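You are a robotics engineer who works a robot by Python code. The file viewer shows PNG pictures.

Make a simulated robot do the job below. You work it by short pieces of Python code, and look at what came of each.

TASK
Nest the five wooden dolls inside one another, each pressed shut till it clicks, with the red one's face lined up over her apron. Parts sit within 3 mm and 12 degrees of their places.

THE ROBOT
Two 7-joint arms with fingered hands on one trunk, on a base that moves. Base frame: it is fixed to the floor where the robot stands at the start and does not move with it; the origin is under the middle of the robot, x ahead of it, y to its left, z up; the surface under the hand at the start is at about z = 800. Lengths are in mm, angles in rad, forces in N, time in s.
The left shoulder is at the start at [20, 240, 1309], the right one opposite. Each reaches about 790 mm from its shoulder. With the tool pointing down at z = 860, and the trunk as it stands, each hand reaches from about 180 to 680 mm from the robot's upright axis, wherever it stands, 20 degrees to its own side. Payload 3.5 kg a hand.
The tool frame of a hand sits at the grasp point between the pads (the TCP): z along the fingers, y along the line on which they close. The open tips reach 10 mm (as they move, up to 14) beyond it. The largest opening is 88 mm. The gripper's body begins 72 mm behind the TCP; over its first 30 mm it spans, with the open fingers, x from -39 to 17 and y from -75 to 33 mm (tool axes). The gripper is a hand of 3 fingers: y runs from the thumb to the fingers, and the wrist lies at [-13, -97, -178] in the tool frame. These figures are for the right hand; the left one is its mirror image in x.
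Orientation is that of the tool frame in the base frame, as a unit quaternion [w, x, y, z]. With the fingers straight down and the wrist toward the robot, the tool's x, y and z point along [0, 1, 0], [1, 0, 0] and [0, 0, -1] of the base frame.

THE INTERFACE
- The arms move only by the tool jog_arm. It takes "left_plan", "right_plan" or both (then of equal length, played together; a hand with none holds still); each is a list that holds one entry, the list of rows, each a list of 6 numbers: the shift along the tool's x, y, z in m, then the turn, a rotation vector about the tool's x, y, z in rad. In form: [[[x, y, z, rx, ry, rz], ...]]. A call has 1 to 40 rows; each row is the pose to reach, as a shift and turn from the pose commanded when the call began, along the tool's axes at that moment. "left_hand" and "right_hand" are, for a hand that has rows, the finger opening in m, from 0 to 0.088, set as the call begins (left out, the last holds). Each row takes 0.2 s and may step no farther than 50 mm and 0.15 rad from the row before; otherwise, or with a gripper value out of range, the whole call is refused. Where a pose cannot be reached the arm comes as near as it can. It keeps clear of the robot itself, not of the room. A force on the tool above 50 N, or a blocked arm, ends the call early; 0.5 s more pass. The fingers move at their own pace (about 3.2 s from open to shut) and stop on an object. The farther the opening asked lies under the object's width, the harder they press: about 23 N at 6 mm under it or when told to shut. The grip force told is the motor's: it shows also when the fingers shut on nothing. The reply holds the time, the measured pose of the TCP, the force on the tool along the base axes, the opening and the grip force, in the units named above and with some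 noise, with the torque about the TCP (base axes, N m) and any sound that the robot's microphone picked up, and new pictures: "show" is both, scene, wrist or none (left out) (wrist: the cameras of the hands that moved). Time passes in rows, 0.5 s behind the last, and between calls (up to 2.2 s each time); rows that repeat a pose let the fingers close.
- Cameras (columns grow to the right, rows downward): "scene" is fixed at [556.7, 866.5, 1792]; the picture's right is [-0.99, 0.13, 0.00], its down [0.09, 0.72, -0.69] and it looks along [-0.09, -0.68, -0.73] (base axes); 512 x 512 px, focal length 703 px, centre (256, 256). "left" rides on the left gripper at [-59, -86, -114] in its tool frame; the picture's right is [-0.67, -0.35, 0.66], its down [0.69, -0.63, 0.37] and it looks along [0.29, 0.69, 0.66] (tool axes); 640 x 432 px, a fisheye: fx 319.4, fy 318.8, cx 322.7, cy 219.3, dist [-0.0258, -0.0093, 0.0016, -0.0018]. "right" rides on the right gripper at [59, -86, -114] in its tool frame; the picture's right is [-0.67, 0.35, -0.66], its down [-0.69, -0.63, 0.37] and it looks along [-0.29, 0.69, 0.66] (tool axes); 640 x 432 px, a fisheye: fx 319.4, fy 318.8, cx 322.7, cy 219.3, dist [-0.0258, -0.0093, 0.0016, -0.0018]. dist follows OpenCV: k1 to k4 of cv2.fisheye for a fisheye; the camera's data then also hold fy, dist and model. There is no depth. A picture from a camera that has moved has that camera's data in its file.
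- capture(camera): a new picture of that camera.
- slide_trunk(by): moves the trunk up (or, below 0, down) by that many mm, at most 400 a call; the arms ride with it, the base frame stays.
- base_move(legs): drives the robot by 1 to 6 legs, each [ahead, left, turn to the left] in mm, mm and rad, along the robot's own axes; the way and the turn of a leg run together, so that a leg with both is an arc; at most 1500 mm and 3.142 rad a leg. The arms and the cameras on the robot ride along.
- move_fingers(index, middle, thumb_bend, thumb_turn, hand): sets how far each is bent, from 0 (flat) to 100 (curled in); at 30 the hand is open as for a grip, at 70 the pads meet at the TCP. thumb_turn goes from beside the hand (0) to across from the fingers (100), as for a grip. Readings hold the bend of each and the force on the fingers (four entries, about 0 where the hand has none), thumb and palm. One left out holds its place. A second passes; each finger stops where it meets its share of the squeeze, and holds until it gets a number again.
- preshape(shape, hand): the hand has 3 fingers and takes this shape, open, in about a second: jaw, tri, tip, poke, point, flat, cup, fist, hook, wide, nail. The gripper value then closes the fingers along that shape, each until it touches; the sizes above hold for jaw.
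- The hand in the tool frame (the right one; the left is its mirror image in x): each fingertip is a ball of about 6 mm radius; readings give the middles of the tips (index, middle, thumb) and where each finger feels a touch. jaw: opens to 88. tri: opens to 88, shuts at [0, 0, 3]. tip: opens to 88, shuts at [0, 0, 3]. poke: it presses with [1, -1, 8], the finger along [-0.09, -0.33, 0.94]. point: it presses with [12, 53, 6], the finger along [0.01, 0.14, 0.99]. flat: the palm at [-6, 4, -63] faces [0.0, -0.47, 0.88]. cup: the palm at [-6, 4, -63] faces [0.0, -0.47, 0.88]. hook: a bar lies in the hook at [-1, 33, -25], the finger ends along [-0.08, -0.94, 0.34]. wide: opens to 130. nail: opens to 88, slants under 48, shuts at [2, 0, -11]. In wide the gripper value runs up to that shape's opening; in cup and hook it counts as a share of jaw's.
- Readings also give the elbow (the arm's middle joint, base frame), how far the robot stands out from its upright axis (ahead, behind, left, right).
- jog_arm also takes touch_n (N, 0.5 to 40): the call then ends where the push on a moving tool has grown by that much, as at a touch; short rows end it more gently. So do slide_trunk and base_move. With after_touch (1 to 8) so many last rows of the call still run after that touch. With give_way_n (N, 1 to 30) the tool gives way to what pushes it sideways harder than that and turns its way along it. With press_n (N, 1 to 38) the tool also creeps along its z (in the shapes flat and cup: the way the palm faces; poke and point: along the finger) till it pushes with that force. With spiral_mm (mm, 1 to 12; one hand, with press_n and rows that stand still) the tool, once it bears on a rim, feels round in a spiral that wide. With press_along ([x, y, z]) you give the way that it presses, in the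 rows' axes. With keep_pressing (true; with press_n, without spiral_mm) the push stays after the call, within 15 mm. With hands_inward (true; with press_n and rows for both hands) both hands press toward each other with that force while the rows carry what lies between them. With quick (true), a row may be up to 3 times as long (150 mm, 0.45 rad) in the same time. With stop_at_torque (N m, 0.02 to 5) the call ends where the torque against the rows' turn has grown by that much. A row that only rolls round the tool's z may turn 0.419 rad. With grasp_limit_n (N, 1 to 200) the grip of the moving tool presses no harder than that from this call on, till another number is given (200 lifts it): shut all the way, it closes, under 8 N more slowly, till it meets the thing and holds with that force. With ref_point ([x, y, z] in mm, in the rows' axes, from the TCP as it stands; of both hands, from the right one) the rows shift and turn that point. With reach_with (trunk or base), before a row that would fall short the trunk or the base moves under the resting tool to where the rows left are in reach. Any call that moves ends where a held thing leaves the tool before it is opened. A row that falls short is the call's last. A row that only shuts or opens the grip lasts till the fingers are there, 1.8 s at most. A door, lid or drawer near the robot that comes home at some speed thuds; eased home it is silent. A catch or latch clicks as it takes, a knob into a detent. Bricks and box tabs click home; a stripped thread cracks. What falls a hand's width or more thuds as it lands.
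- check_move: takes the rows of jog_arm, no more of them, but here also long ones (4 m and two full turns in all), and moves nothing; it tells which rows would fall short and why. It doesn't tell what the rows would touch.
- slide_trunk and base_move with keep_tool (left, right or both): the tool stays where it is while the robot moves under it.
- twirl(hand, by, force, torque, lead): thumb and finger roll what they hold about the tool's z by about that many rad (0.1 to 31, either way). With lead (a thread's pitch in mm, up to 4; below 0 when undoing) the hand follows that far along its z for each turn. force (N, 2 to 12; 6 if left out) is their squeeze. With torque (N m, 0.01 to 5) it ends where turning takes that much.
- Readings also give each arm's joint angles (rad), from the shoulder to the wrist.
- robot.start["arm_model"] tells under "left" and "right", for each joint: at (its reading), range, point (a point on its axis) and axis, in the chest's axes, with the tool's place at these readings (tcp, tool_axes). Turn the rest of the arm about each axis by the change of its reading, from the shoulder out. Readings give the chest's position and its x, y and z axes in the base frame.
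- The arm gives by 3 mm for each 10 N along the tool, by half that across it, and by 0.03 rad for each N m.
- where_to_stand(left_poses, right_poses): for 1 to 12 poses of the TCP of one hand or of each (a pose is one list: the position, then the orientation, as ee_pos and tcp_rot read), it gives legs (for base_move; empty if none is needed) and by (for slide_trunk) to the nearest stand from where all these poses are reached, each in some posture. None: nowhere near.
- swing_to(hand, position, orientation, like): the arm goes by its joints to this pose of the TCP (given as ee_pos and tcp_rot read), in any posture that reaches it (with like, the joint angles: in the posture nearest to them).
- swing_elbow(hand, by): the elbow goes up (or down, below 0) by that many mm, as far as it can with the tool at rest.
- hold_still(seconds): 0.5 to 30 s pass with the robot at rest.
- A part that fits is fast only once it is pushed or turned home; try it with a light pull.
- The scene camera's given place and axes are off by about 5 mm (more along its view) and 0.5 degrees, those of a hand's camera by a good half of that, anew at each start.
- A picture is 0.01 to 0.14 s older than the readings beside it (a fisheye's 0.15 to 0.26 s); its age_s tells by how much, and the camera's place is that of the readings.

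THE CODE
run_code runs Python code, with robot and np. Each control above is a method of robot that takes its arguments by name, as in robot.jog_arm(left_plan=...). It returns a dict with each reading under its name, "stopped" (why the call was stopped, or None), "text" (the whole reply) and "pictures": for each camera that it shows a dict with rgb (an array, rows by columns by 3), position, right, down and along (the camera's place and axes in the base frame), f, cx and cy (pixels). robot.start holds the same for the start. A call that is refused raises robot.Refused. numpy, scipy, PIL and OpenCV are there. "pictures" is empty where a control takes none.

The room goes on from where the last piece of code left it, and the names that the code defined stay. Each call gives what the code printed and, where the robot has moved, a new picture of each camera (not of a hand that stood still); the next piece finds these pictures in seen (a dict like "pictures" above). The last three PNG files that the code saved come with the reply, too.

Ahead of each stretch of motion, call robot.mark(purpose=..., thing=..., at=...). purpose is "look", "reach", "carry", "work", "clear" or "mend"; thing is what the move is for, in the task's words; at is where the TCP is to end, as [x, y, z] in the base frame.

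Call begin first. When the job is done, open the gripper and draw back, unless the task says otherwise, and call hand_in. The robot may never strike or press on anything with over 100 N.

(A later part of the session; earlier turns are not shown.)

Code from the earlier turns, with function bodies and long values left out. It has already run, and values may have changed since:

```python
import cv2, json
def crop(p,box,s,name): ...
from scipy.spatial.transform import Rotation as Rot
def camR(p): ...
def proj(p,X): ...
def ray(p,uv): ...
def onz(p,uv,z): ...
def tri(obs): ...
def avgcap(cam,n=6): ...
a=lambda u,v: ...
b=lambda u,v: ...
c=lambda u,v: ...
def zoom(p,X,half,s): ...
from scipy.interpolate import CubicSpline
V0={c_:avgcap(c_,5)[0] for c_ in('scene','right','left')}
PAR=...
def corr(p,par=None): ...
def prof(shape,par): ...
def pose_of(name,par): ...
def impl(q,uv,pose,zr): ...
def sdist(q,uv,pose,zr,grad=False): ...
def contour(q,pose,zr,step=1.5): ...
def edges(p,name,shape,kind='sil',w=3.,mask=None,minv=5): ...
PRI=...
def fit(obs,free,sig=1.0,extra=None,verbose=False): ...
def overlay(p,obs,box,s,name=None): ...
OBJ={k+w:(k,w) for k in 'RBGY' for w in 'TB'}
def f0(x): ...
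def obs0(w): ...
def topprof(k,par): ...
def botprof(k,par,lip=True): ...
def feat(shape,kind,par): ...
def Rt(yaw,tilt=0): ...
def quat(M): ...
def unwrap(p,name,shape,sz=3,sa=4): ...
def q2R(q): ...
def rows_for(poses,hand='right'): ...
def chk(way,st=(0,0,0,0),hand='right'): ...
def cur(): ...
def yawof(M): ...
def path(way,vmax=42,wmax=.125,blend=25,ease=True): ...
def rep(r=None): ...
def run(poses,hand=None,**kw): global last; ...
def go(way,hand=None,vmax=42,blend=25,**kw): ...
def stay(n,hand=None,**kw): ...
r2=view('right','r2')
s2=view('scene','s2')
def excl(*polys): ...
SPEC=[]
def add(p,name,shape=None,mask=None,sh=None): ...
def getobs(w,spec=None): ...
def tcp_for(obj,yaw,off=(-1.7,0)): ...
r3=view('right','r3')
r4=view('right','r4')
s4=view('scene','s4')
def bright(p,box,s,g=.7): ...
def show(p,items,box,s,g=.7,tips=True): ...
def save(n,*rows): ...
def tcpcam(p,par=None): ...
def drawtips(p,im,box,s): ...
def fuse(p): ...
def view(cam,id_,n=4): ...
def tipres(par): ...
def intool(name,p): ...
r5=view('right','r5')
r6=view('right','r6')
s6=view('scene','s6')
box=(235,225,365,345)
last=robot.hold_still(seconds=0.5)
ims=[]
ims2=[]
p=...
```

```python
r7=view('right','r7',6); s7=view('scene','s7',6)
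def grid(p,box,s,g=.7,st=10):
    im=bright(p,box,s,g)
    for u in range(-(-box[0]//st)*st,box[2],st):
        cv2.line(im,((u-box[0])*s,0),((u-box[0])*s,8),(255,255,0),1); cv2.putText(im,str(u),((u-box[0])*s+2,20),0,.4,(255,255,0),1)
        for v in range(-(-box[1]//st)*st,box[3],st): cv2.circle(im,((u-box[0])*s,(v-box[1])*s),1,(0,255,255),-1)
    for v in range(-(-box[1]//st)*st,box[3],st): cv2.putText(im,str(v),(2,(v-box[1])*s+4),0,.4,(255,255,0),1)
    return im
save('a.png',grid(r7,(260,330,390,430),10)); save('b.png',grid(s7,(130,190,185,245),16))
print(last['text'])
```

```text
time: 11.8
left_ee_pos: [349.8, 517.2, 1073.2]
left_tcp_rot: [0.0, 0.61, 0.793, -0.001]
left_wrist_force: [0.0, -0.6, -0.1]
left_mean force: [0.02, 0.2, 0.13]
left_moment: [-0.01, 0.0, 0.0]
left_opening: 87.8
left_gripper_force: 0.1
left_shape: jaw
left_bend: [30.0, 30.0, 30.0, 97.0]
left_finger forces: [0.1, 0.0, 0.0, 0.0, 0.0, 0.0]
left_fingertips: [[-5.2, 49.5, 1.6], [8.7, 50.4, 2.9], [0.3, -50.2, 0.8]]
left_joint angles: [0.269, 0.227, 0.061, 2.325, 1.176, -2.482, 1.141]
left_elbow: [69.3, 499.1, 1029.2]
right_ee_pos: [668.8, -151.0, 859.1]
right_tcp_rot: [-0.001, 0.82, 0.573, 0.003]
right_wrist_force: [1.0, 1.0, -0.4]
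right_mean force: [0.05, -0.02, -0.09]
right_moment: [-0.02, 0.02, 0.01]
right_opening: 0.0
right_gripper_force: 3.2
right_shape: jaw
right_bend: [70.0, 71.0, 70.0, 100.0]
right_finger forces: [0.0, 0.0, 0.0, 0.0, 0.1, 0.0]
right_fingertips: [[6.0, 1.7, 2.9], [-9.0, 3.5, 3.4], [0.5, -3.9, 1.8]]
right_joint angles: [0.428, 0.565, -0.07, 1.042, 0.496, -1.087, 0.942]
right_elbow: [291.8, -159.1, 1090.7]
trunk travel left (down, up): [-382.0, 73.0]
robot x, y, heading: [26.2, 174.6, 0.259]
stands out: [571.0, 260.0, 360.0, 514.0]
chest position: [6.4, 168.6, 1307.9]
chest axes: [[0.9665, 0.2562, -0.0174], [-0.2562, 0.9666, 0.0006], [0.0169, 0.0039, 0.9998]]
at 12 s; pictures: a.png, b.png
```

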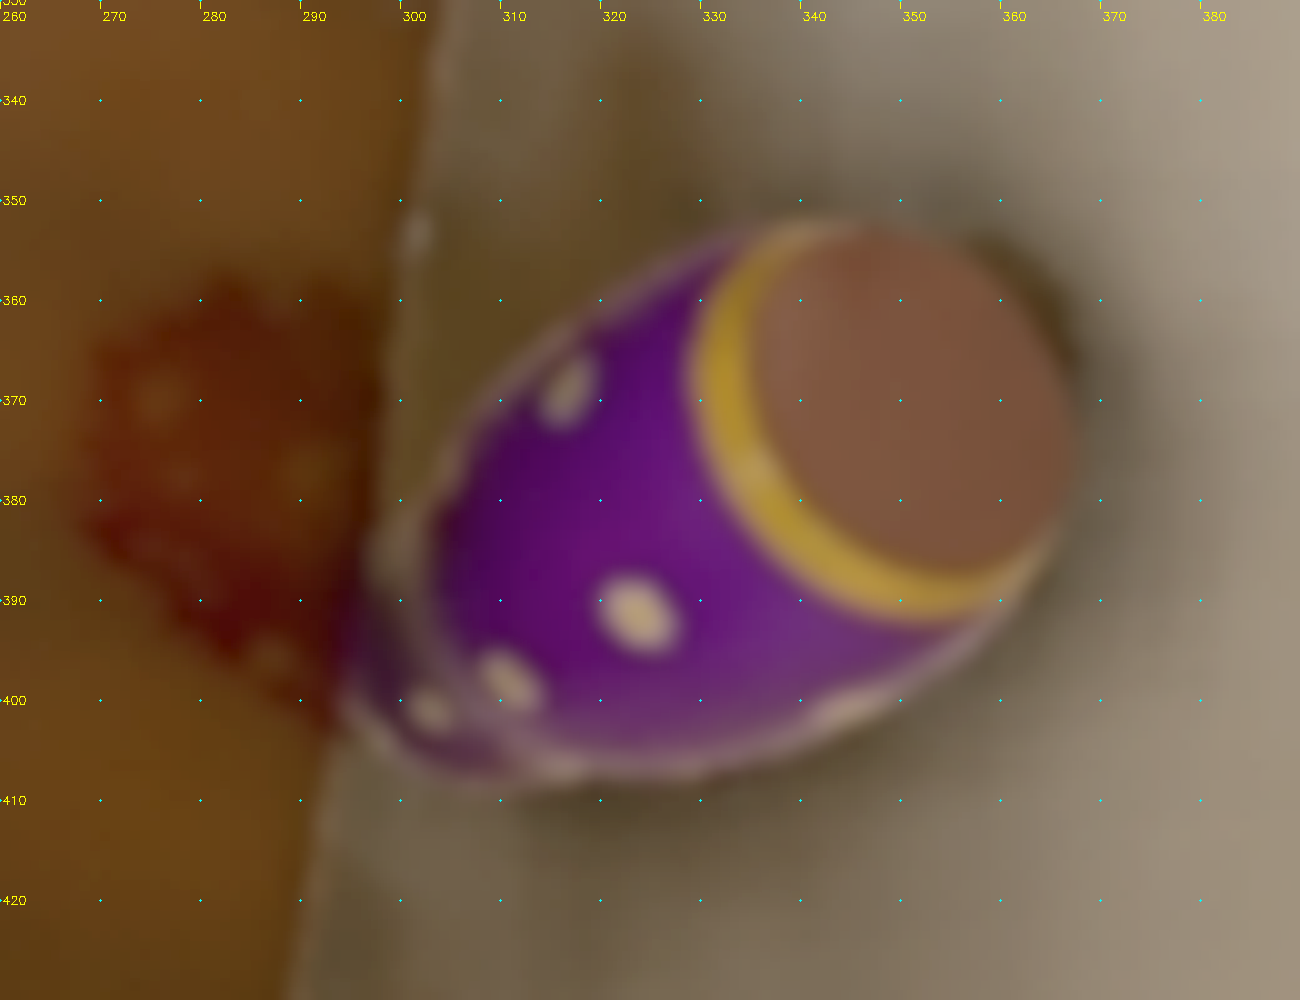

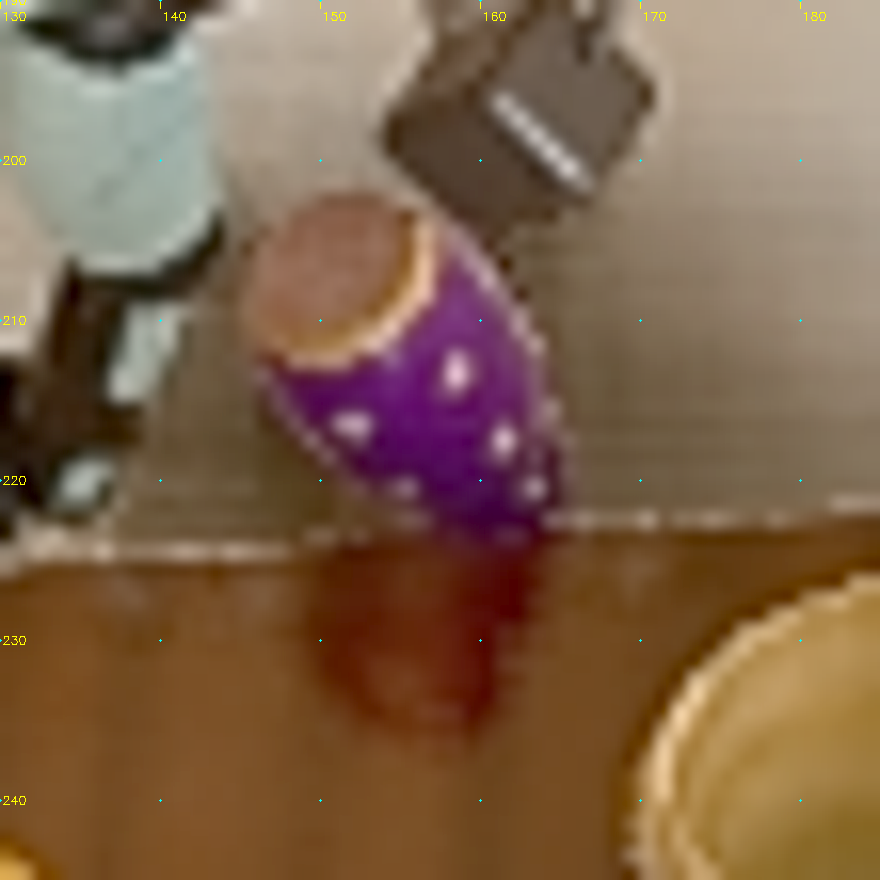

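```python
add(r7,'YT'); O=getobs(3,SPEC[-1:]); fit(O,['v_r7']); O=getobs(1.5,SPEC[-1:]); fit(O,['v_r7'],verbose=True)
qr,qs=corr(r7),corr(s7)
bc,e=tri([(qr,(351.2,370.2)),(qs,(150.6,207.0))]); print('base centre',bc,e)
BASEROT={}
def pose_of(name,par):
    v=par[name]
    if len(v)==2: return np.r_[v,par['tz']],np.eye(3)
    if len(v)==3: return v,np.eye(3)
    return v[:3],BASEROT.get(name,np.eye(3))@Rot.from_rotvec([v[3]*1e-2,v[4]*1e-2,0]).as_matrix()
def axrot(a):
    a=np.array(a,float); a/=np.linalg.norm(a); x=np.cross([0,1,0] if abs(a[1])<.9 else [1,0,0],a); x/=np.linalg.norm(x); return np.array([x,np.cross(a,x),a]).T
def feat(shape,kind,par):
    if kind=='sil': return prof(shape,par)
    R_,H,Hs,hl,st=par['s'+shape[0]][:5]
    if kind=='sh': return np.array([Hs]),np.array([R_])
    if kind=='base': return np.array([0.]),np.array([R_*par['bprof'][0]])
BASEROT['P2']=axrot([-.35,0,-1]); PAR['P2']=np.r_[bc,0,0]; OBJ['P2']=('P','D')
MAN=[dict(p=r7,name='P2',shape=('P','D'),kind='sil',uv=np.array([(340,351.8),(334,352.3),(328,354.5),(321,358.8),(314,364.2),(308,370),(304,376),(301.5,382),(295.5,401.5),(299,405.5),(304,408),(310,408.8),(316,408.6),(323,408.3),(330,408),(338,406),(346,402.8),(352,399.5),(358,394.5),(363,388.5),(366,383)])),
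 dict(p=r7,name='P2',shape=('P','D'),kind='base',uv=np.array([(346,352.7),(340,354.7),(336.2,360),(335,366),(336,373),(340,380),(346,385),(354,387.5),(361,386),(366,381),(367.6,374),(365.8,366),(361.5,359.5),(354,354.3)])),
 dict(p=s7,name='P2',shape=('P','D'),kind='sil',uv=np.array([(145.4,212),(147.2,215.5),(149.3,218.2),(152.5,221),(155.5,222.8),(165.5,220),(165.2,216.5),(164.2,212),(162.3,208.5),(160.2,205.6),(157.3,203.2)])),
 dict(p=s7,name='P2',shape=('P','D'),kind='base',uv=np.array([(152,202),(148,203.3),(145.6,206.3),(145.2,210),(149,212.1),(153,210.7),(155.6,207.3),(155.6,203.6)]))]
fit(MAN,['P2'],verbose=True)
O=getobs(1.5); fit(O+MAN*3,list(PAR),extra=tipres,verbose=True)
o,A=pose_of('P2',PAR); print('base',o,'axis',A[:,2])
z,r=prof(('P','D'),PAR); print(np.c_[z,r][::5].round(1).tolist())
qr,qs=corr(r7),corr(s7); tz=PAR['tz'][0]
print('table edge right cam',onz(qr,[(304.5,332),(298,375),(289.5,428),(317,222)],tz).round(1))
print('table edge scene',onz(qs,[(94,227.3),(140,224.3),(170,222.4),(250,218),(302,215.3)],tz).round(1))
aa=np.linspace(0,6.28,60); pts3=np.vstack([np.c_[ri*np.cos(aa),ri*np.sin(aa),np.full(60,zi)] for zi,ri in zip(z,r)])@A.T+o; print('min y of doll',pts3[pts3[:,1].argmin()])
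print('piano lid corner',tri([(qs,(69,57)),(corr(V0['right']),(522,103))]),'under lid',tri([(qs,(74,68)),(corr(V0['right']),(513,119))]))
save('a.png',[show(r7,['P2'],(270,330,390,430),7),show(s7,['P2'],(130,190,185,240),14)])
save('b.png',grid(r7,(0,0,640,432),2,.8,20)); save('c.png',grid(s7,(50,30,300,250),5,1,10))
```

```text
median res 0.104 n 174
v_r7 [ 0.1   1.06 -0.42  0.07  0.01  0.18] +- [0.24 0.19 0.25 1.1  1.15 1.19]
base centre [ 632.33243316 -208.47021943  831.92740806] [array([ 0.1, -0.1]), array([0., 0.])]
median res 0.388 n 54
P2 [ 629.86 -193.38  846.38   22.57   -3.06] +- [0.38 1.42 1.51 1.53 1.28]
median res 0.197 n 4287
tz [801.65] +- [1.37]
cam_scene [-1.45 -0.95  8.03  4.97  2.6   2.62] +- [2.87 2.48 2.46 1.87 1.94 1.98]
cam_right [-0.08  1.79  0.69 -0.4   1.75  0.07] +- [0.49 0.49 1.59 1.67 1.58 1.64]
cam_left [-1.23  1.27 -0.1   0.87 -1.42  1.21] +- [1.28 1.23 1.55 2.14 2.09 1.76]
tprof [0.98 0.88 0.75 0.71 0.69] +- [0.   0.01 0.02 0.02 0.02]
bprof [0.68 0.91 0.98 1.01] +- [0.01 0.   0.   0.  ]
RT [508.47  67.12] +- [1.15 0.8 ]
RB [560.34 241.82] +- [1.38 0.86]
sR [ 41.83 108.76  60.91   5.1    1.91   0.48] +- [0.14 1.19 0.48 0.61 0.41 0.7 ]
BT [643.84  55.62] +- [1.24 0.88]
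BB [562.29 -84.55] +- [1.04 0.86]
sB [34.98 91.29 50.3   5.77  1.23  0.77] +- [0.14 1.07 0.45 0.59 0.41 0.62]
GT [431.42 -82.26] +- [1.01 0.84]
GB [431.23 218.43] +- [1.29 0.83]
sG [28.32 75.41 41.13  6.17  1.37 -1.41] +- [0.14 1.37 0.68 0.94 0.36 0.58]
YT [679.58 -82.18] +- [1.14 0.93]
YB [394.24  33.07] +- [1.08 0.8 ]
sY [22.23 56.86 28.92  5.31  0.97  0.47] +- [0.11 0.69 1.65 1.71 0.44 0.37]
P [ 667.55 -152.55] +- [1.09 1.01]
sP [15.53 38.34 23.57  0.    0.   -0.43] +- [0.12 0.78 0.68 0.1  0.1  0.28]
tsl [-0.41  0.2 ] +- [0.07 0.16]
b_scene [-0.04] +- [0.06]
b_right [-0.03] +- [0.07]
b_left [-0.07] +- [0.07]
v_r1 [-0.46  0.1  -1.11  0.84  1.16  0.24] +- [0.57 0.57 0.53 0.99 1.08 0.91]
v_l1 [ 0.14  0.13  0.28 -0.1  -0.34  0.19] +- [0.63 0.62 0.64 1.13 1.11 1.15]
v_r2 [ 0.49 -1.7  -1.21 -1.15 -0.31 -0.64] +- [0.41 0.39 0.42 1.11 1.12 1.02]
v_r3 [ 0.12  0.44  2.37 -0.23 -0.4  -0.18] +- [0.39 0.38 0.37 1.08 1.13 1.1 ]
v_r4 [-0.    0.4  -0.08 -0.24  0.05  0.02] +- [0.4  0.38 0.39 1.1  1.15 1.18]
v_r0 [-0.28  0.08  0.43  0.11  0.02  0.37] +- [0.58 0.54 0.56 0.97 1.06 0.9 ]
v_l0 [-0.26  0.   -0.34  0.26  0.23 -0.24] +- [0.67 0.68 0.69 1.1  1.1  1.13]
P1 [ 665.52 -153.56] +- [1.09 1.03]
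v_r5 [0. 0. 0. 0. 0. 0.] +- [0.8 0.8 0.8 1.2 1.2 1.2]
v_r6 [0. 0. 0. 0. 0. 0.] +- [0.8 0.8 0.8 1.2 1.2 1.2]
v_r7 [ 0.13  0.83 -0.38  0.13  0.05  0.3 ] +- [0.41 0.39 0.4  1.11 1.15 1.16]
P2 [ 629.94 -193.82  846.72   21.1    -2.77] +- [1.05 1.5  1.68 1.15 0.78]
base [ 629.94366451 -193.8235217   846.72175085] axis [-0.29699652 -0.20938107 -0.93163975]
[[0.0, 10.5], [4.1, 13.2], [8.1, 14.7], [12.2, 15.3], [16.3, 15.6], [20.3, 15.7], [24.3, 15.5], [28.2, 15.3], [32.0, 14.6], [35.8, 13.2], [39.7, 11.7], [43.5, 10.8], [47.3, 10.5], [51.2, 10.1], [55.0, 8.8], [58.3, 6.9], [60.6, 4.3], [61.8, 1.3]]
table edge right cam [[ 657.5 -192.7  801.6]
 [ 627.3 -191.6  801.6]
 [ 590.7 -189.9  801.6]
 [ 745.7 -191.8  801.6]]
table edge scene [[ 749.3 -196.7  801.6]
 [ 657.1 -193.6  801.6]
 [ 596.6 -191.3  801.6]
 [ 433.8 -183.3  801.6]
 [ 327.  -177.6  801.6]]
min y of doll [ 622.29897496 -214.79741686  821.16973166]
piano lid corner (array([ 730.01288744, -215.82611927, 1172.08578759]), [array([-0. ,  0.3]), array([0.3, 0. ])]) under lid (array([ 726.92362154, -227.27066962, 1146.71403439]), [array([ 0.1, -1. ]), array([-1.1, -0.1])])
at 12 s; pictures: a.png, b.png, c.png
```

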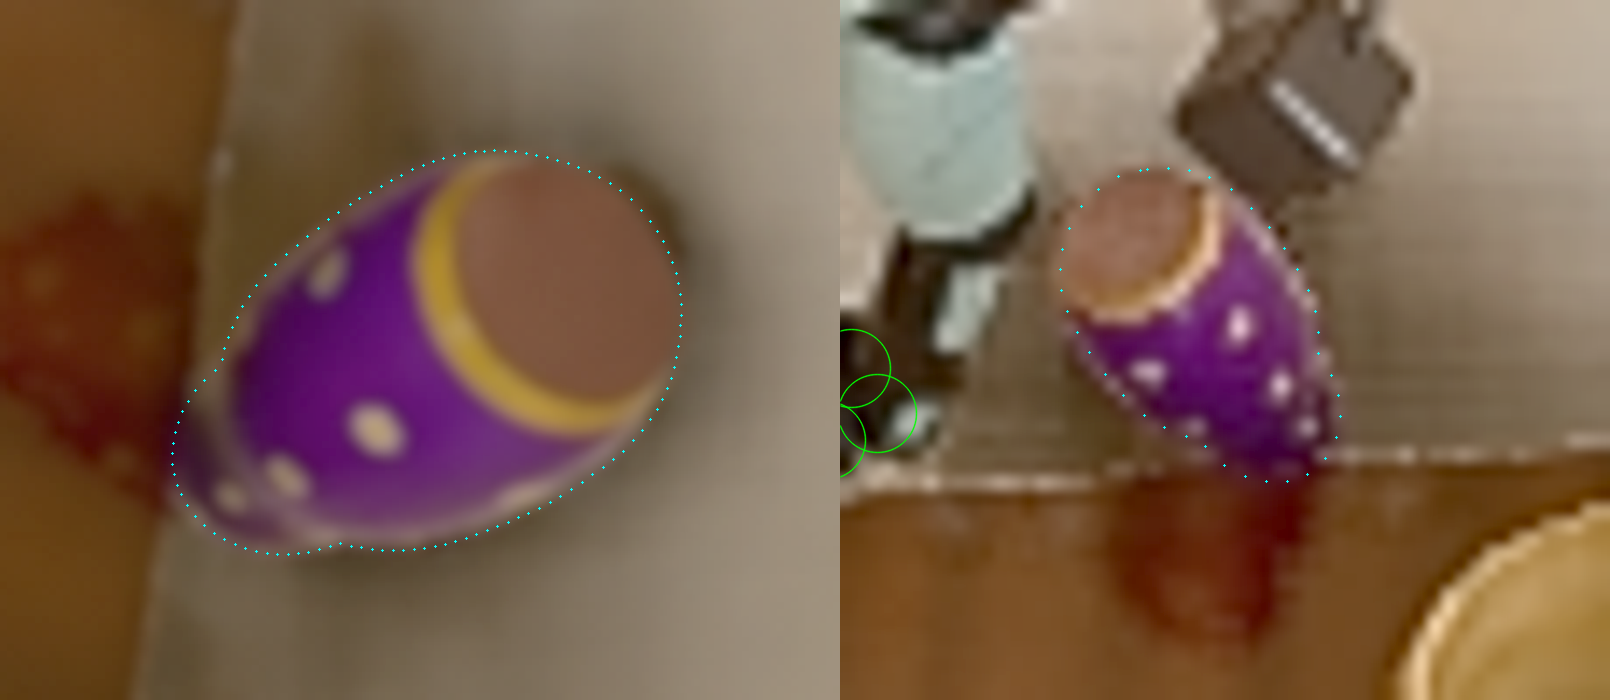

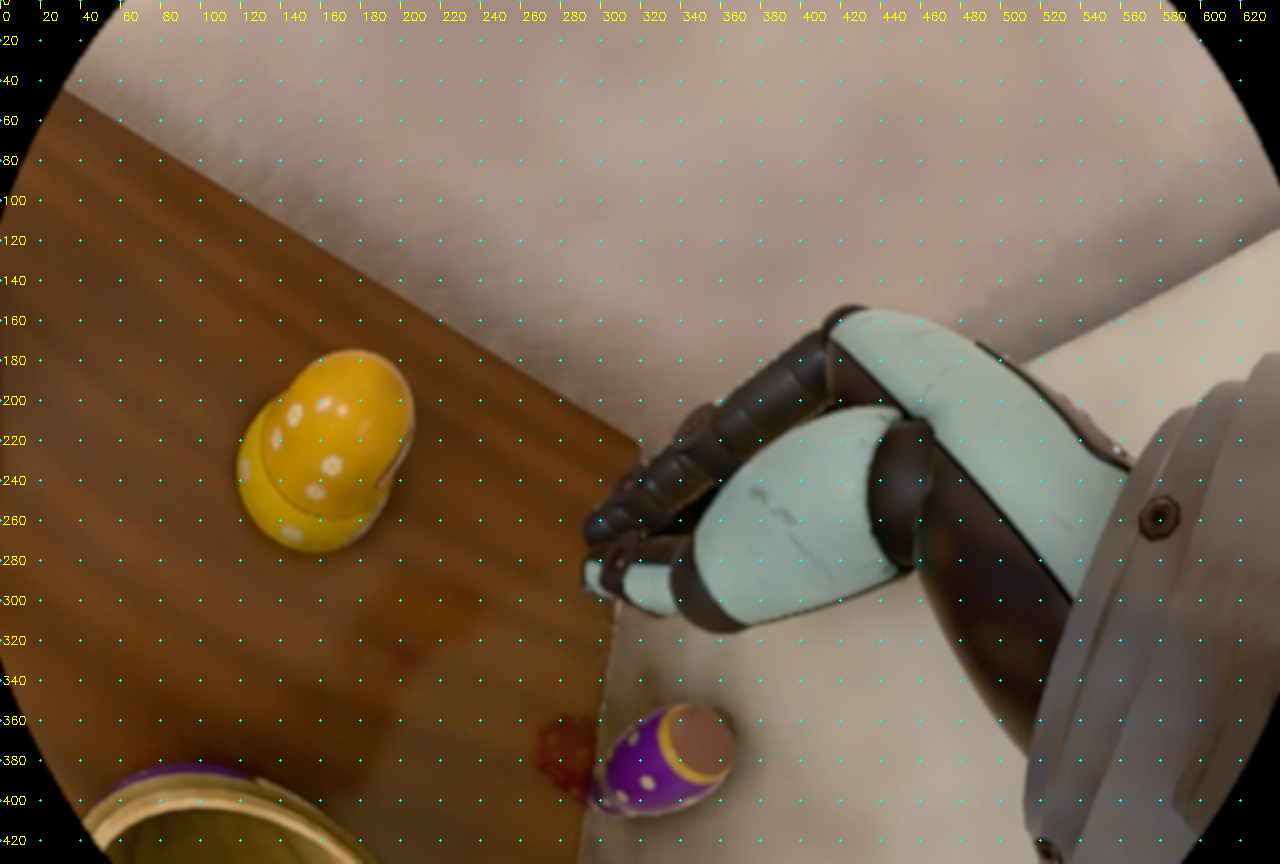

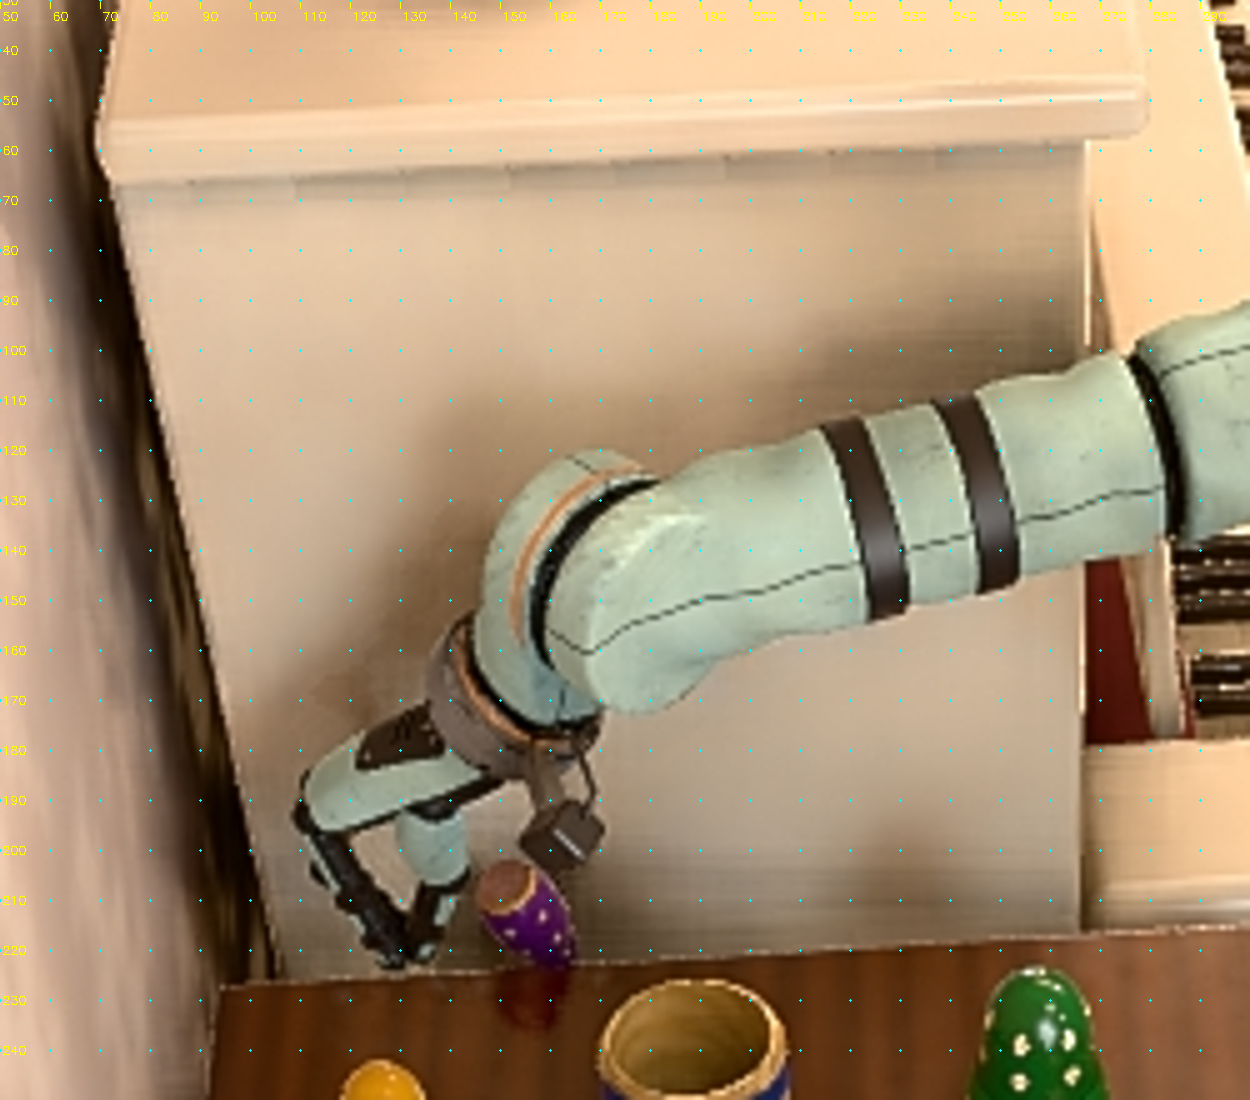

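```python
def surf(name,n=90):
    o,A=pose_of(name,PAR); z,r=prof(OBJ[name],PAR); aa=np.linspace(0,2*np.pi,n)
    return np.vstack([np.c_[ri*np.cos(aa),ri*np.sin(aa),np.full(n,zi)] for zi,ri in zip(z,r)])@A.T+o
def edge_gap(par,name='P2'):
    o,A=pose_of(name,par); z,r=prof(('P','D'),par); xs=np.linspace(590,650,121)
    L=(np.c_[xs,-191.9-.042*(xs-620),np.full(121,par['tz'][0])]-o)@A
    return (np.hypot(L[:,0],L[:,1])-np.interp(L[:,2],z,r)).min()
print('gap to table edge',edge_gap(PAR))
def mirror(p,name,im,box,s):
    o,A=pose_of(name,PAR); o=o.copy(); o[2]=2*PAR['tz'][0]-o[2]; uv,_=contour(corr(p),(o,axrot(A[:,2]*[1,1,-1])),prof(OBJ[name],PAR))
    for e in uv: cv2.circle(im,tuple(int(v) for v in ((e-box[:2])*s).round()),1,(0,255,0),-1)
    return im
b1=(250,330,380,430);b2=(130,195,185,245)
save('a.png',[mirror(r7,'P2',show(r7,['P2'],b1,7),b1,7),mirror(s7,'P2',show(s7,['P2'],b2,14),b2,14)])
save('b.png',[grid(r3,(238,245,348,330),8,.6),grid(r2,(200,260,300,345),8,.6)],[grid(r4,(238,245,348,330),8,.6),grid(r5,(238,245,348,330),8,.6)])
```

```text
gap to table edge 1.2617744079702415
at 12 s; pictures: a.png, b.png
```

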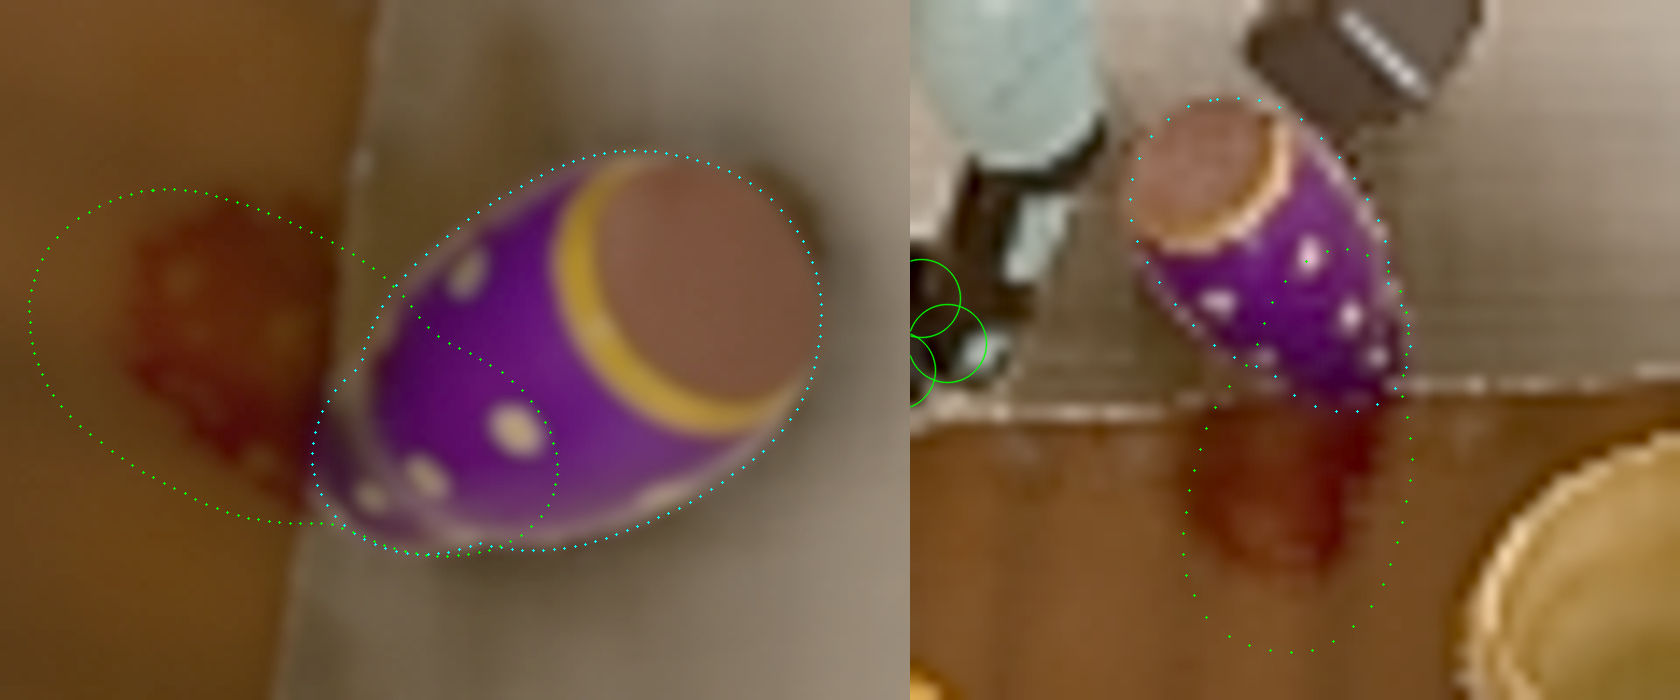

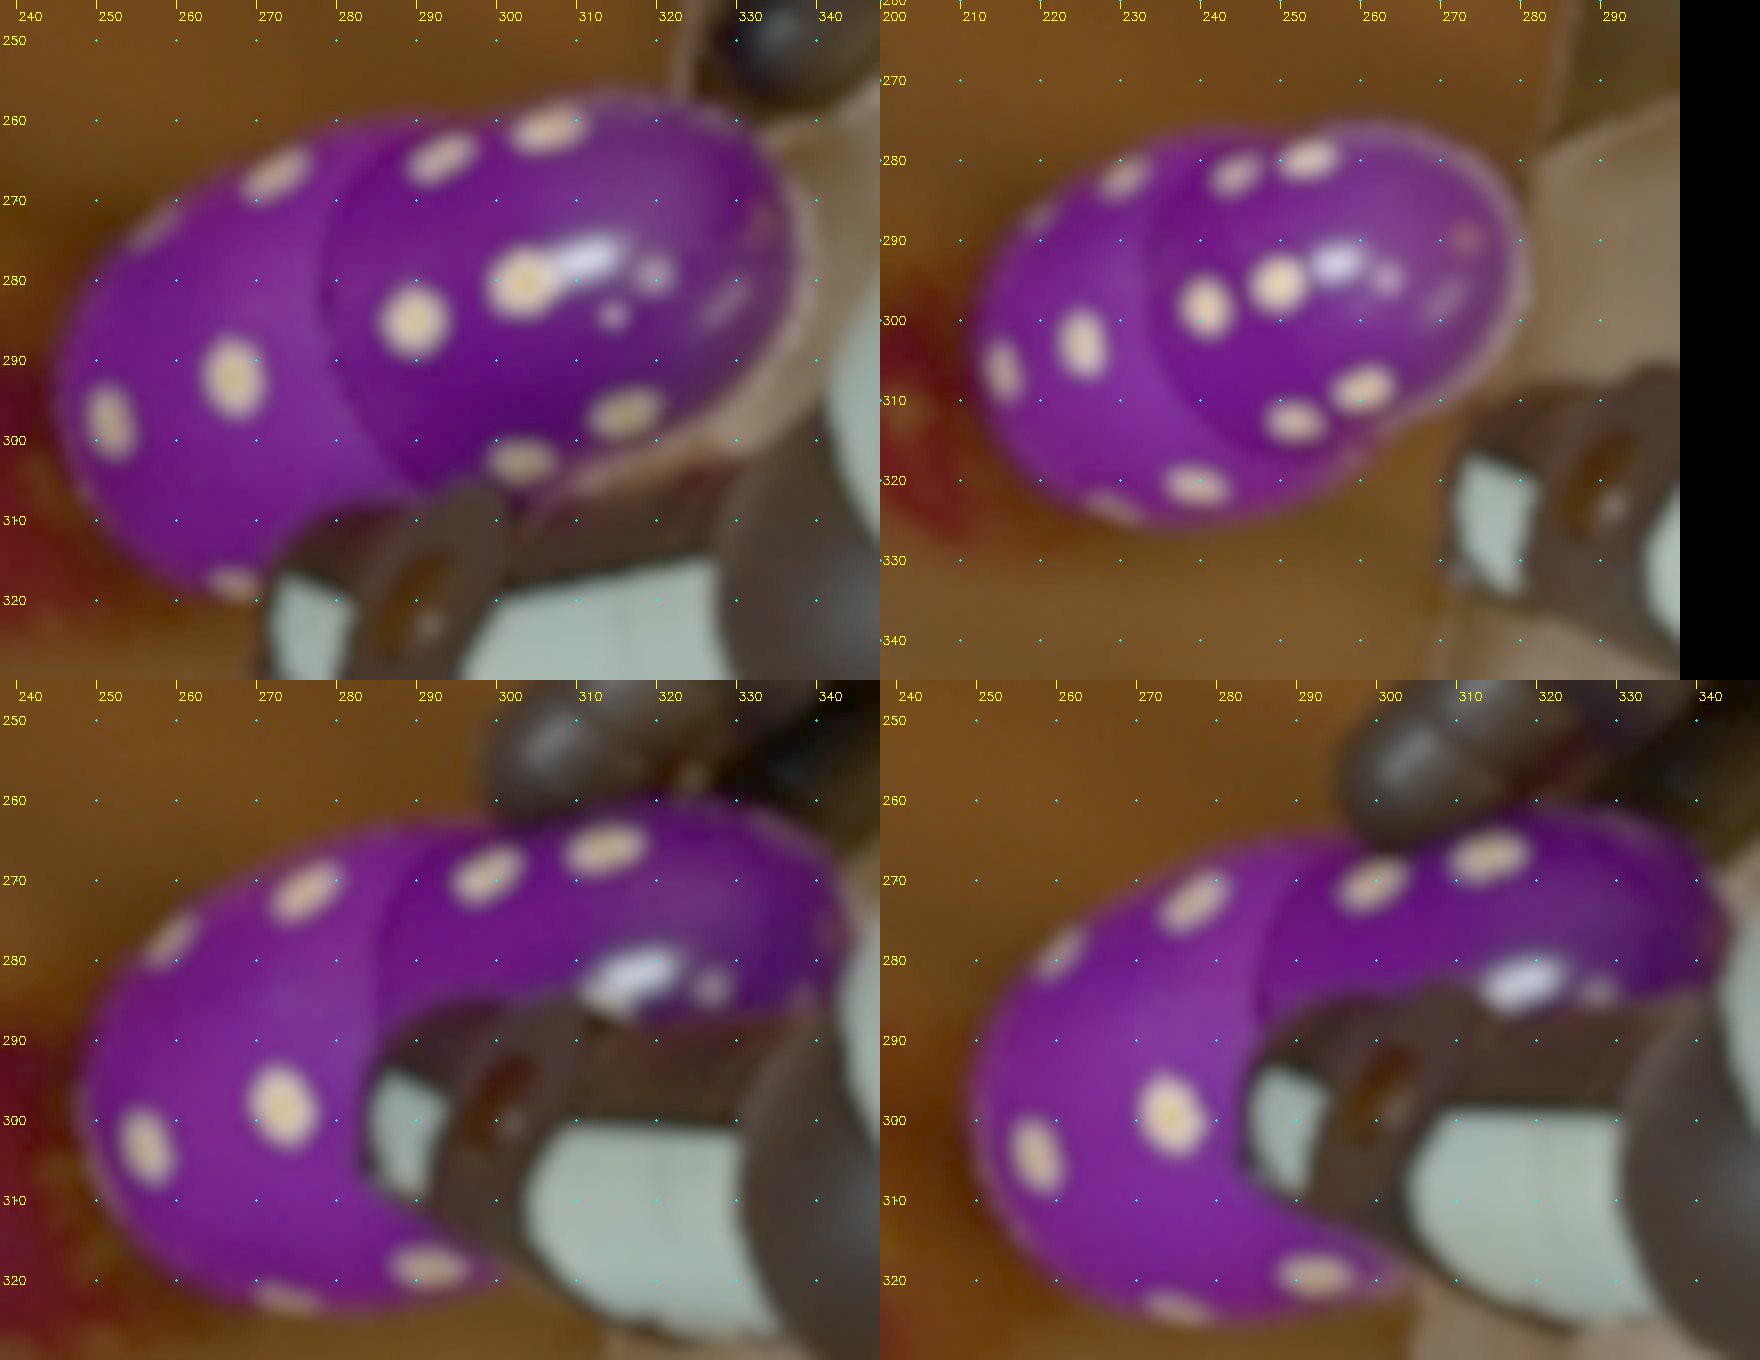

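```python
PK=np.array([0,.1,.22,.38,.5,.6,.7,.8])
PAR['sP']=np.array([62.,11.,13.3,14.9,15.5,14.7,12.6,10.8,10.4]); PRI['sP']=(PAR['sP'].copy(),np.r_[3,[1.]*8])
def pprof(par):
    H=par['sP'][0]; rr=par['sP'][1:]; cs=CubicSpline(PK,rr,bc_type=('natural',(1,-4.))); t=np.linspace(0,.8,50); a_=np.linspace(0,np.pi/2,24)[1:]; s_=np.sin(a_)
    return np.r_[t,.8+.2*s_]*H,np.r_[cs(t),(rr[-1]-.8*s_)*np.cos(a_)]
def prof(shape,par):
    k,w=shape
    if k=='P': return pprof(par)
    if w=='T': return topprof(k,par)
    if w=='B': return botprof(k,par)
    z,r=botprof(k,par,False); z2,r2=topprof(k,par); return np.r_[z,z[-1]+z2[1:]],np.r_[r,r2[1:]]
def feat(shape,kind,par):
    if kind=='sil': return prof(shape,par)
    if kind=='base': return np.array([0.]),np.array([par['sP'][1]-.3])
    R_,H,Hs,hl,st=par['s'+shape[0]][:5]
    if kind=='sh': return np.array([Hs]),np.array([R_])
# hand-picked outlines of the upright doll
SPEC[:]=[s for s in SPEC if not (s[1] in('P','P1') and s[0].get('id') in('r2','r3','r4'))]
def man(p,name,uv,kind='sil'): MAN.append(dict(p=p,name=name,shape=OBJ[name],kind=kind,uv=np.array(uv,float)))
man(r3,'P',[(244.5,295),(246,287),(250,279),(256,271.8),(262,267.5),(270,263.3),(280,260),(288,259),(295,259.3),(303,257),(310,255.8),(318,256),(325,258),(332,262),(337.5,269),(339.8,277),(339.3,285),(335.5,292.5),(329,299),(321,303),(312,306.5),(267,320.8),(260,318.8),(253,313.8),(248,307),(245.3,301)])
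man(r2,'P',[(211.3,303),(212.5,295),(216,288.5),(221,283.3),(228,279),(236,276),(243,275),(249,275.8),(256,274.8),(263,274.8),(270,276.5),(277,281.5),(280.5,288),(281,295),(278.5,303),(273,309),(266,313.3),(259,319.3),(251,324),(243,326.3),(234,326.8),(226,324.8),(219,320.3),(213.5,313)])
man(r4,'P1',[(247.2,299),(248.8,289),(253,281),(259,274.5),(267,269),(277,264.3),(287,262),(296,262),(338,263.5),(344,270),(302,320),(294,322.8),(284,324.8),(274,324.8),(264,322),(256,317),(250,309)])
DOTS=[]
def dots(p,name,L):
    for row,col,u,v in L: DOTS.append((p,name,row,col,np.array([u,v])))
dots(r3,'P',[(0,0,251.8,297.9),(1,0,267.3,292.3),(2,0,289.8,285.2),(3,0,303.3,280.4),(1,-1,272.5,267),(2,-1,293.2,265),(3,-1,306.5,261.3),(2,1,303.2,302.6),(3,1,316.2,296.7)])
dots(r2,'P',[(0,0,215.5,306.5),(1,0,225.4,303.1),(2,0,240.9,298.4),(3,0,249.8,295.5),(1,-1,230.5,282.3),(2,-1,244.5,281.7),(3,-1,253.5,280),(1,1,239.5,320.7),(2,1,251.8,312.7),(3,1,260.3,308.6)])
dots(r4,'P1',[(0,0,256.4,303.4),(1,0,273.3,298.3),(0,-1,259.3,277.6),(1,-1,276.3,271.5),(2,-1,299,269.5),(3,-1,313.7,266.1),(1,1,291.7,318.4)])
dots(s2,'P',[(1,-1,136.8,232.7),(2,-1,134.8,226),(1,-2,129.1,233),(2,-2,129.1,226.4),(3,-2,128.6,222.5),(0,-1,137.9,238.4),(0,-2,130,238.8)])
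dots(r7,'P2',[(0,0,324,391.5),(1,0,311,398),(2,0,303,401),(0,1,316.7,369),(0,-1,346,401)])
dots(s7,'P2',[(0,0,158.6,213.3),(1,0,161.5,217.5),(2,0,163.3,220.5),(0,1,152,216.6),(1,1,155.3,220.5)])
PAR['dz']=np.array([14.,29,43,52]); PAR['dr']=np.zeros(4); PRI['dr']=(np.zeros(4),np.full(4,.25))
PAR['az_P']=np.array([130.]);PAR['az_P1']=np.array([135.]); o,A=pose_of('P2',PAR); d_=A.T@(np.array([-.3,1,0])); PAR['az_P2']=np.array([np.degrees(np.arctan2(d_[1],d_[0]))])
def dotres(par,L=None):
    out=[]; z,r=pprof(par); qc={}
    for p,name,row,col,uv in (L or DOTS):
        o,A=pose_of(name,par); a_=np.radians(par['az_'+name][0]+57.6*col); zz=par['dz'][row]; rr=np.interp(zz,z,r)+par['dr'][row]
        if id(p) not in qc: qc[id(p)]=corr(p,par)
        out.append((proj(qc[id(p)],o+A@[rr*np.cos(a_),rr*np.sin(a_),zz])[0]-uv)/.5)
    return np.concatenate(out)
ex=lambda par: np.r_[tipres(par),dotres(par)]
for it in range(2):
    O=getobs(2); fit(O+MAN*3,list(PAR),extra=ex)
for k in('tz','cam_scene','cam_right','sP','dz','dr','P','P2','YT','v_r7'): print(k,PAR[k].round(2))
o,A=pose_of('P2',PAR); print('base',o,'axis',A[:,2],'gap',edge_gap(PAR)); X=surf('P2'); print(X[X[:,1].argmin()]); print((dotres(PAR)*.5).round(1).tolist())
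save('a.png',[mirror(r7,'P2',show(r7,['P2'],b1,7),b1,7),mirror(s7,'P2',show(s7,['P2'],b2,14),b2,14)],[show(r3,['P'],(238,245,348,330),7),show(r2,['P'],(200,260,300,345),7)])
```

```text
tz [803.74]
cam_scene [  3.47 -10.41  -1.22  -0.72  -2.44   4.07]
cam_right [-0.04  1.8   2.31 -1.42  1.81 -1.19]
sP [62.08 10.79 14.07 14.85 15.71 14.01 13.45 10.87 11.05]
dz [12.9  29.   43.69 52.98]
dr [-0.25 -0.14  0.03 -0.52]
P [ 666.22 -151.04]
P2 [ 630.51 -193.52  846.98   22.12   -4.71]
YT [678.52 -82.73]
v_r7 [-0.06  0.85 -0.77 -0.71  0.67  2.95]
base [ 630.50585072 -193.51521195  846.98461697] axis [-0.27781601 -0.21930953 -0.93526552] gap 0.5437106646387395
[ 616.54638539 -215.35584113  800.45147498]
[-0.9, 0.6, -0.2, 0.4, 0.1, 0.2, 0.6, 0.0, -0.7, 0.7, -0.1, 0.1, 0.0, -0.1, 0.3, -0.2, 0.4, 0.1, -0.5, 0.4, -0.2, 0.2, -0.2, 0.2, -0.0, 0.1, -0.5, 0.5, -0.1, 0.4, -0.5, -0.1, -0.1, -0.3, 0.3, -0.3, 0.2, 0.1, 0.0, 0.1, 0.1, -0.4, 0.6, 1.2, 0.3, 0.4, -0.3, -0.2, -1.0, -0.6, -0.2, -0.6, -4.6, 1.4, -2.8, 1.6, -0.7, -2.7, 0.0, -1.7, 0.3, -1.3, -4.7, 1.6, -0.7, -2.7, -0.1, -0.1, -0.2, 0.2, 0.7, -0.4, 0.5, -0.5, -0.5, -0.7, 1.3, 1.0, 1.3, 0.8, 1.0, 0.7, 1.7, 0.8, 1.4, 0.8]
at 12 s; pictures: a.png
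```

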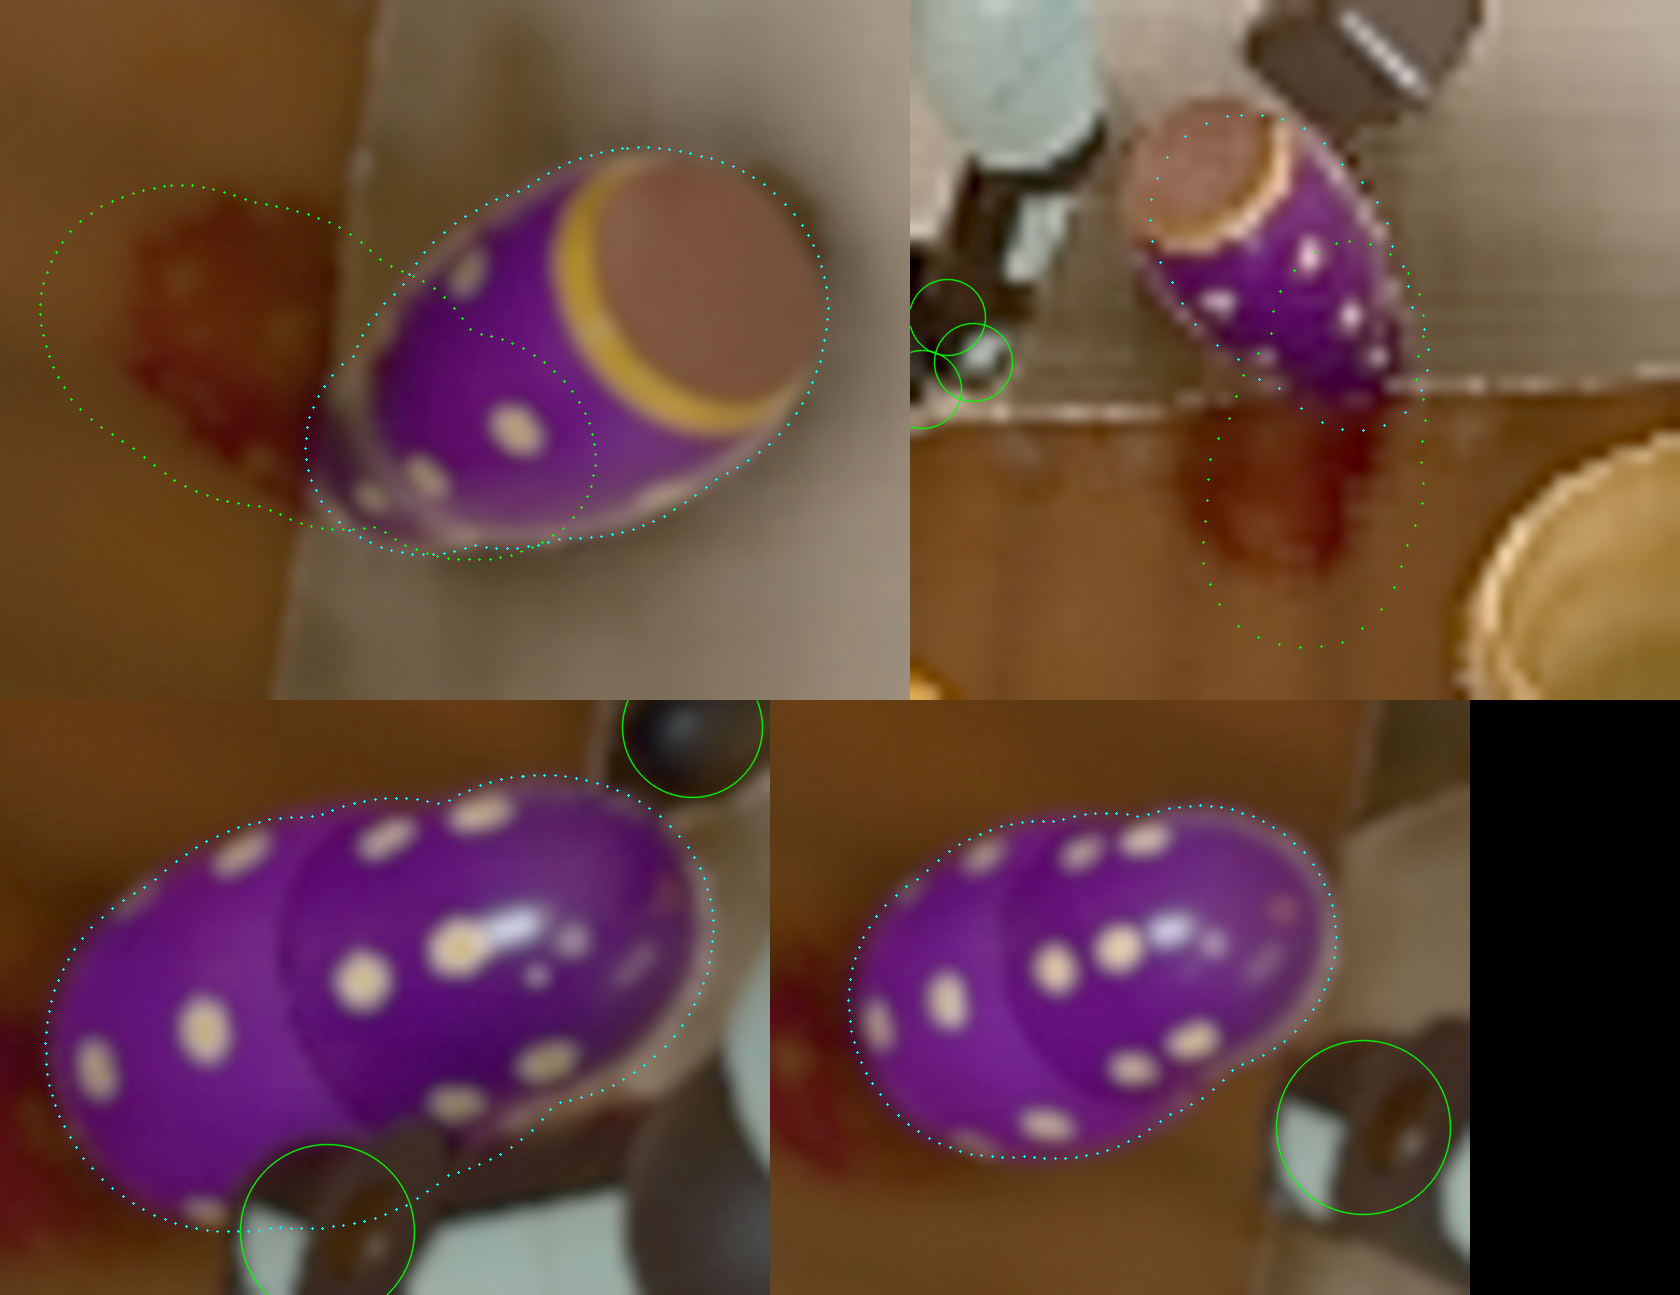

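```python
DOTS[:]=[(p,n,r_,c_+1,uv) if p is s2 else (p,n,r_,c_,uv) for p,n,r_,c_,uv in DOTS]
PAR['cam_scene']=np.array([-1.45,-0.95,8.03,4.97,2.6,2.62])
def smooth(par):
    z,r=pprof(par); return np.diff(r[:50:5],3)/.25
ex=lambda par: np.r_[tipres(par),dotres(par),smooth(par)]
for w in (3,2,1.5):
    O=getobs(w); fit(O+MAN*3,list(PAR),extra=ex)
for k in('tz','cam_scene','cam_right','sP','dz','dr','P','P2','YT','v_r7'): print(k,PAR[k].round(2))
o,A=pose_of('P2',PAR); print('base',o,'axis',A[:,2],'gap',edge_gap(PAR)); X=surf('P2'); print(X[X[:,1].argmin()]); print((dotres(PAR)*.5).round(1).tolist())
save('a.png',[mirror(r7,'P2',show(r7,['P2'],b1,7),b1,7),mirror(s7,'P2',show(s7,['P2'],b2,14),b2,14)],[mirror(r3,'P',show(r3,['P'],(190,245,348,350),6),(190,245,348,350),6),mirror(r2,'P',show(r2,['P'],(170,250,300,355),6),(170,250,300,355),6)])
```

```text
tz [801.89]
cam_scene [-0.74 -1.57  9.87  4.75  2.18  1.77]
cam_right [ 0.02  1.56  0.65 -1.79  1.21 -1.27]
sP [62.91 11.7  14.53 16.06 16.01 14.81 13.36 11.83 10.91]
dz [13.51 29.33 44.14 53.42]
dr [-0.44 -0.27 -0.42 -0.24]
P [ 667.26 -152.45]
P2 [ 630.84 -200.43  840.67   18.1    -2.  ]
YT [679.19 -82.17]
v_r7 [-0.01  0.84 -0.36  0.03  0.07  0.24]
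base [ 630.84421524 -200.43241283  840.6669348 ] axis [-0.30612953 -0.17997356 -0.9348231 ] gap 2.408878430895353
[ 622.34627859 -220.67893153  815.48605278]
[-0.9, 0.1, -0.2, 0.0, 0.0, -0.1, 0.6, -0.1, -0.2, -0.1, 0.2, -0.5, 0.3, -0.1, 0.3, 0.2, 0.2, 0.0, -0.7, 0.0, -0.2, -0.1, -0.2, 0.0, 0.2, -0.0, -0.0, -0.2, 0.2, -0.1, -0.0, -0.1, 0.1, 0.0, 0.4, 0.0, 0.2, 0.1, 0.1, 0.2, 0.0, -0.2, 0.7, 0.1, 0.2, -0.0, -0.5, -0.5, -1.2, -0.4, 0.2, 0.0, -0.0, -0.1, 0.2, 0.1, 0.2, 0.2, 0.1, 0.1, 0.3, 0.1, 0.0, 0.2, 0.2, 0.4, -0.1, 0.3, 0.2, 0.3, 0.5, 0.1, 0.0, -0.2, -0.6, -0.2, 0.1, 0.1, 0.1, 0.0, -0.1, 0.2, 0.0, 0.3, -0.1, 0.3]
at 12 s; pictures: a.png
```

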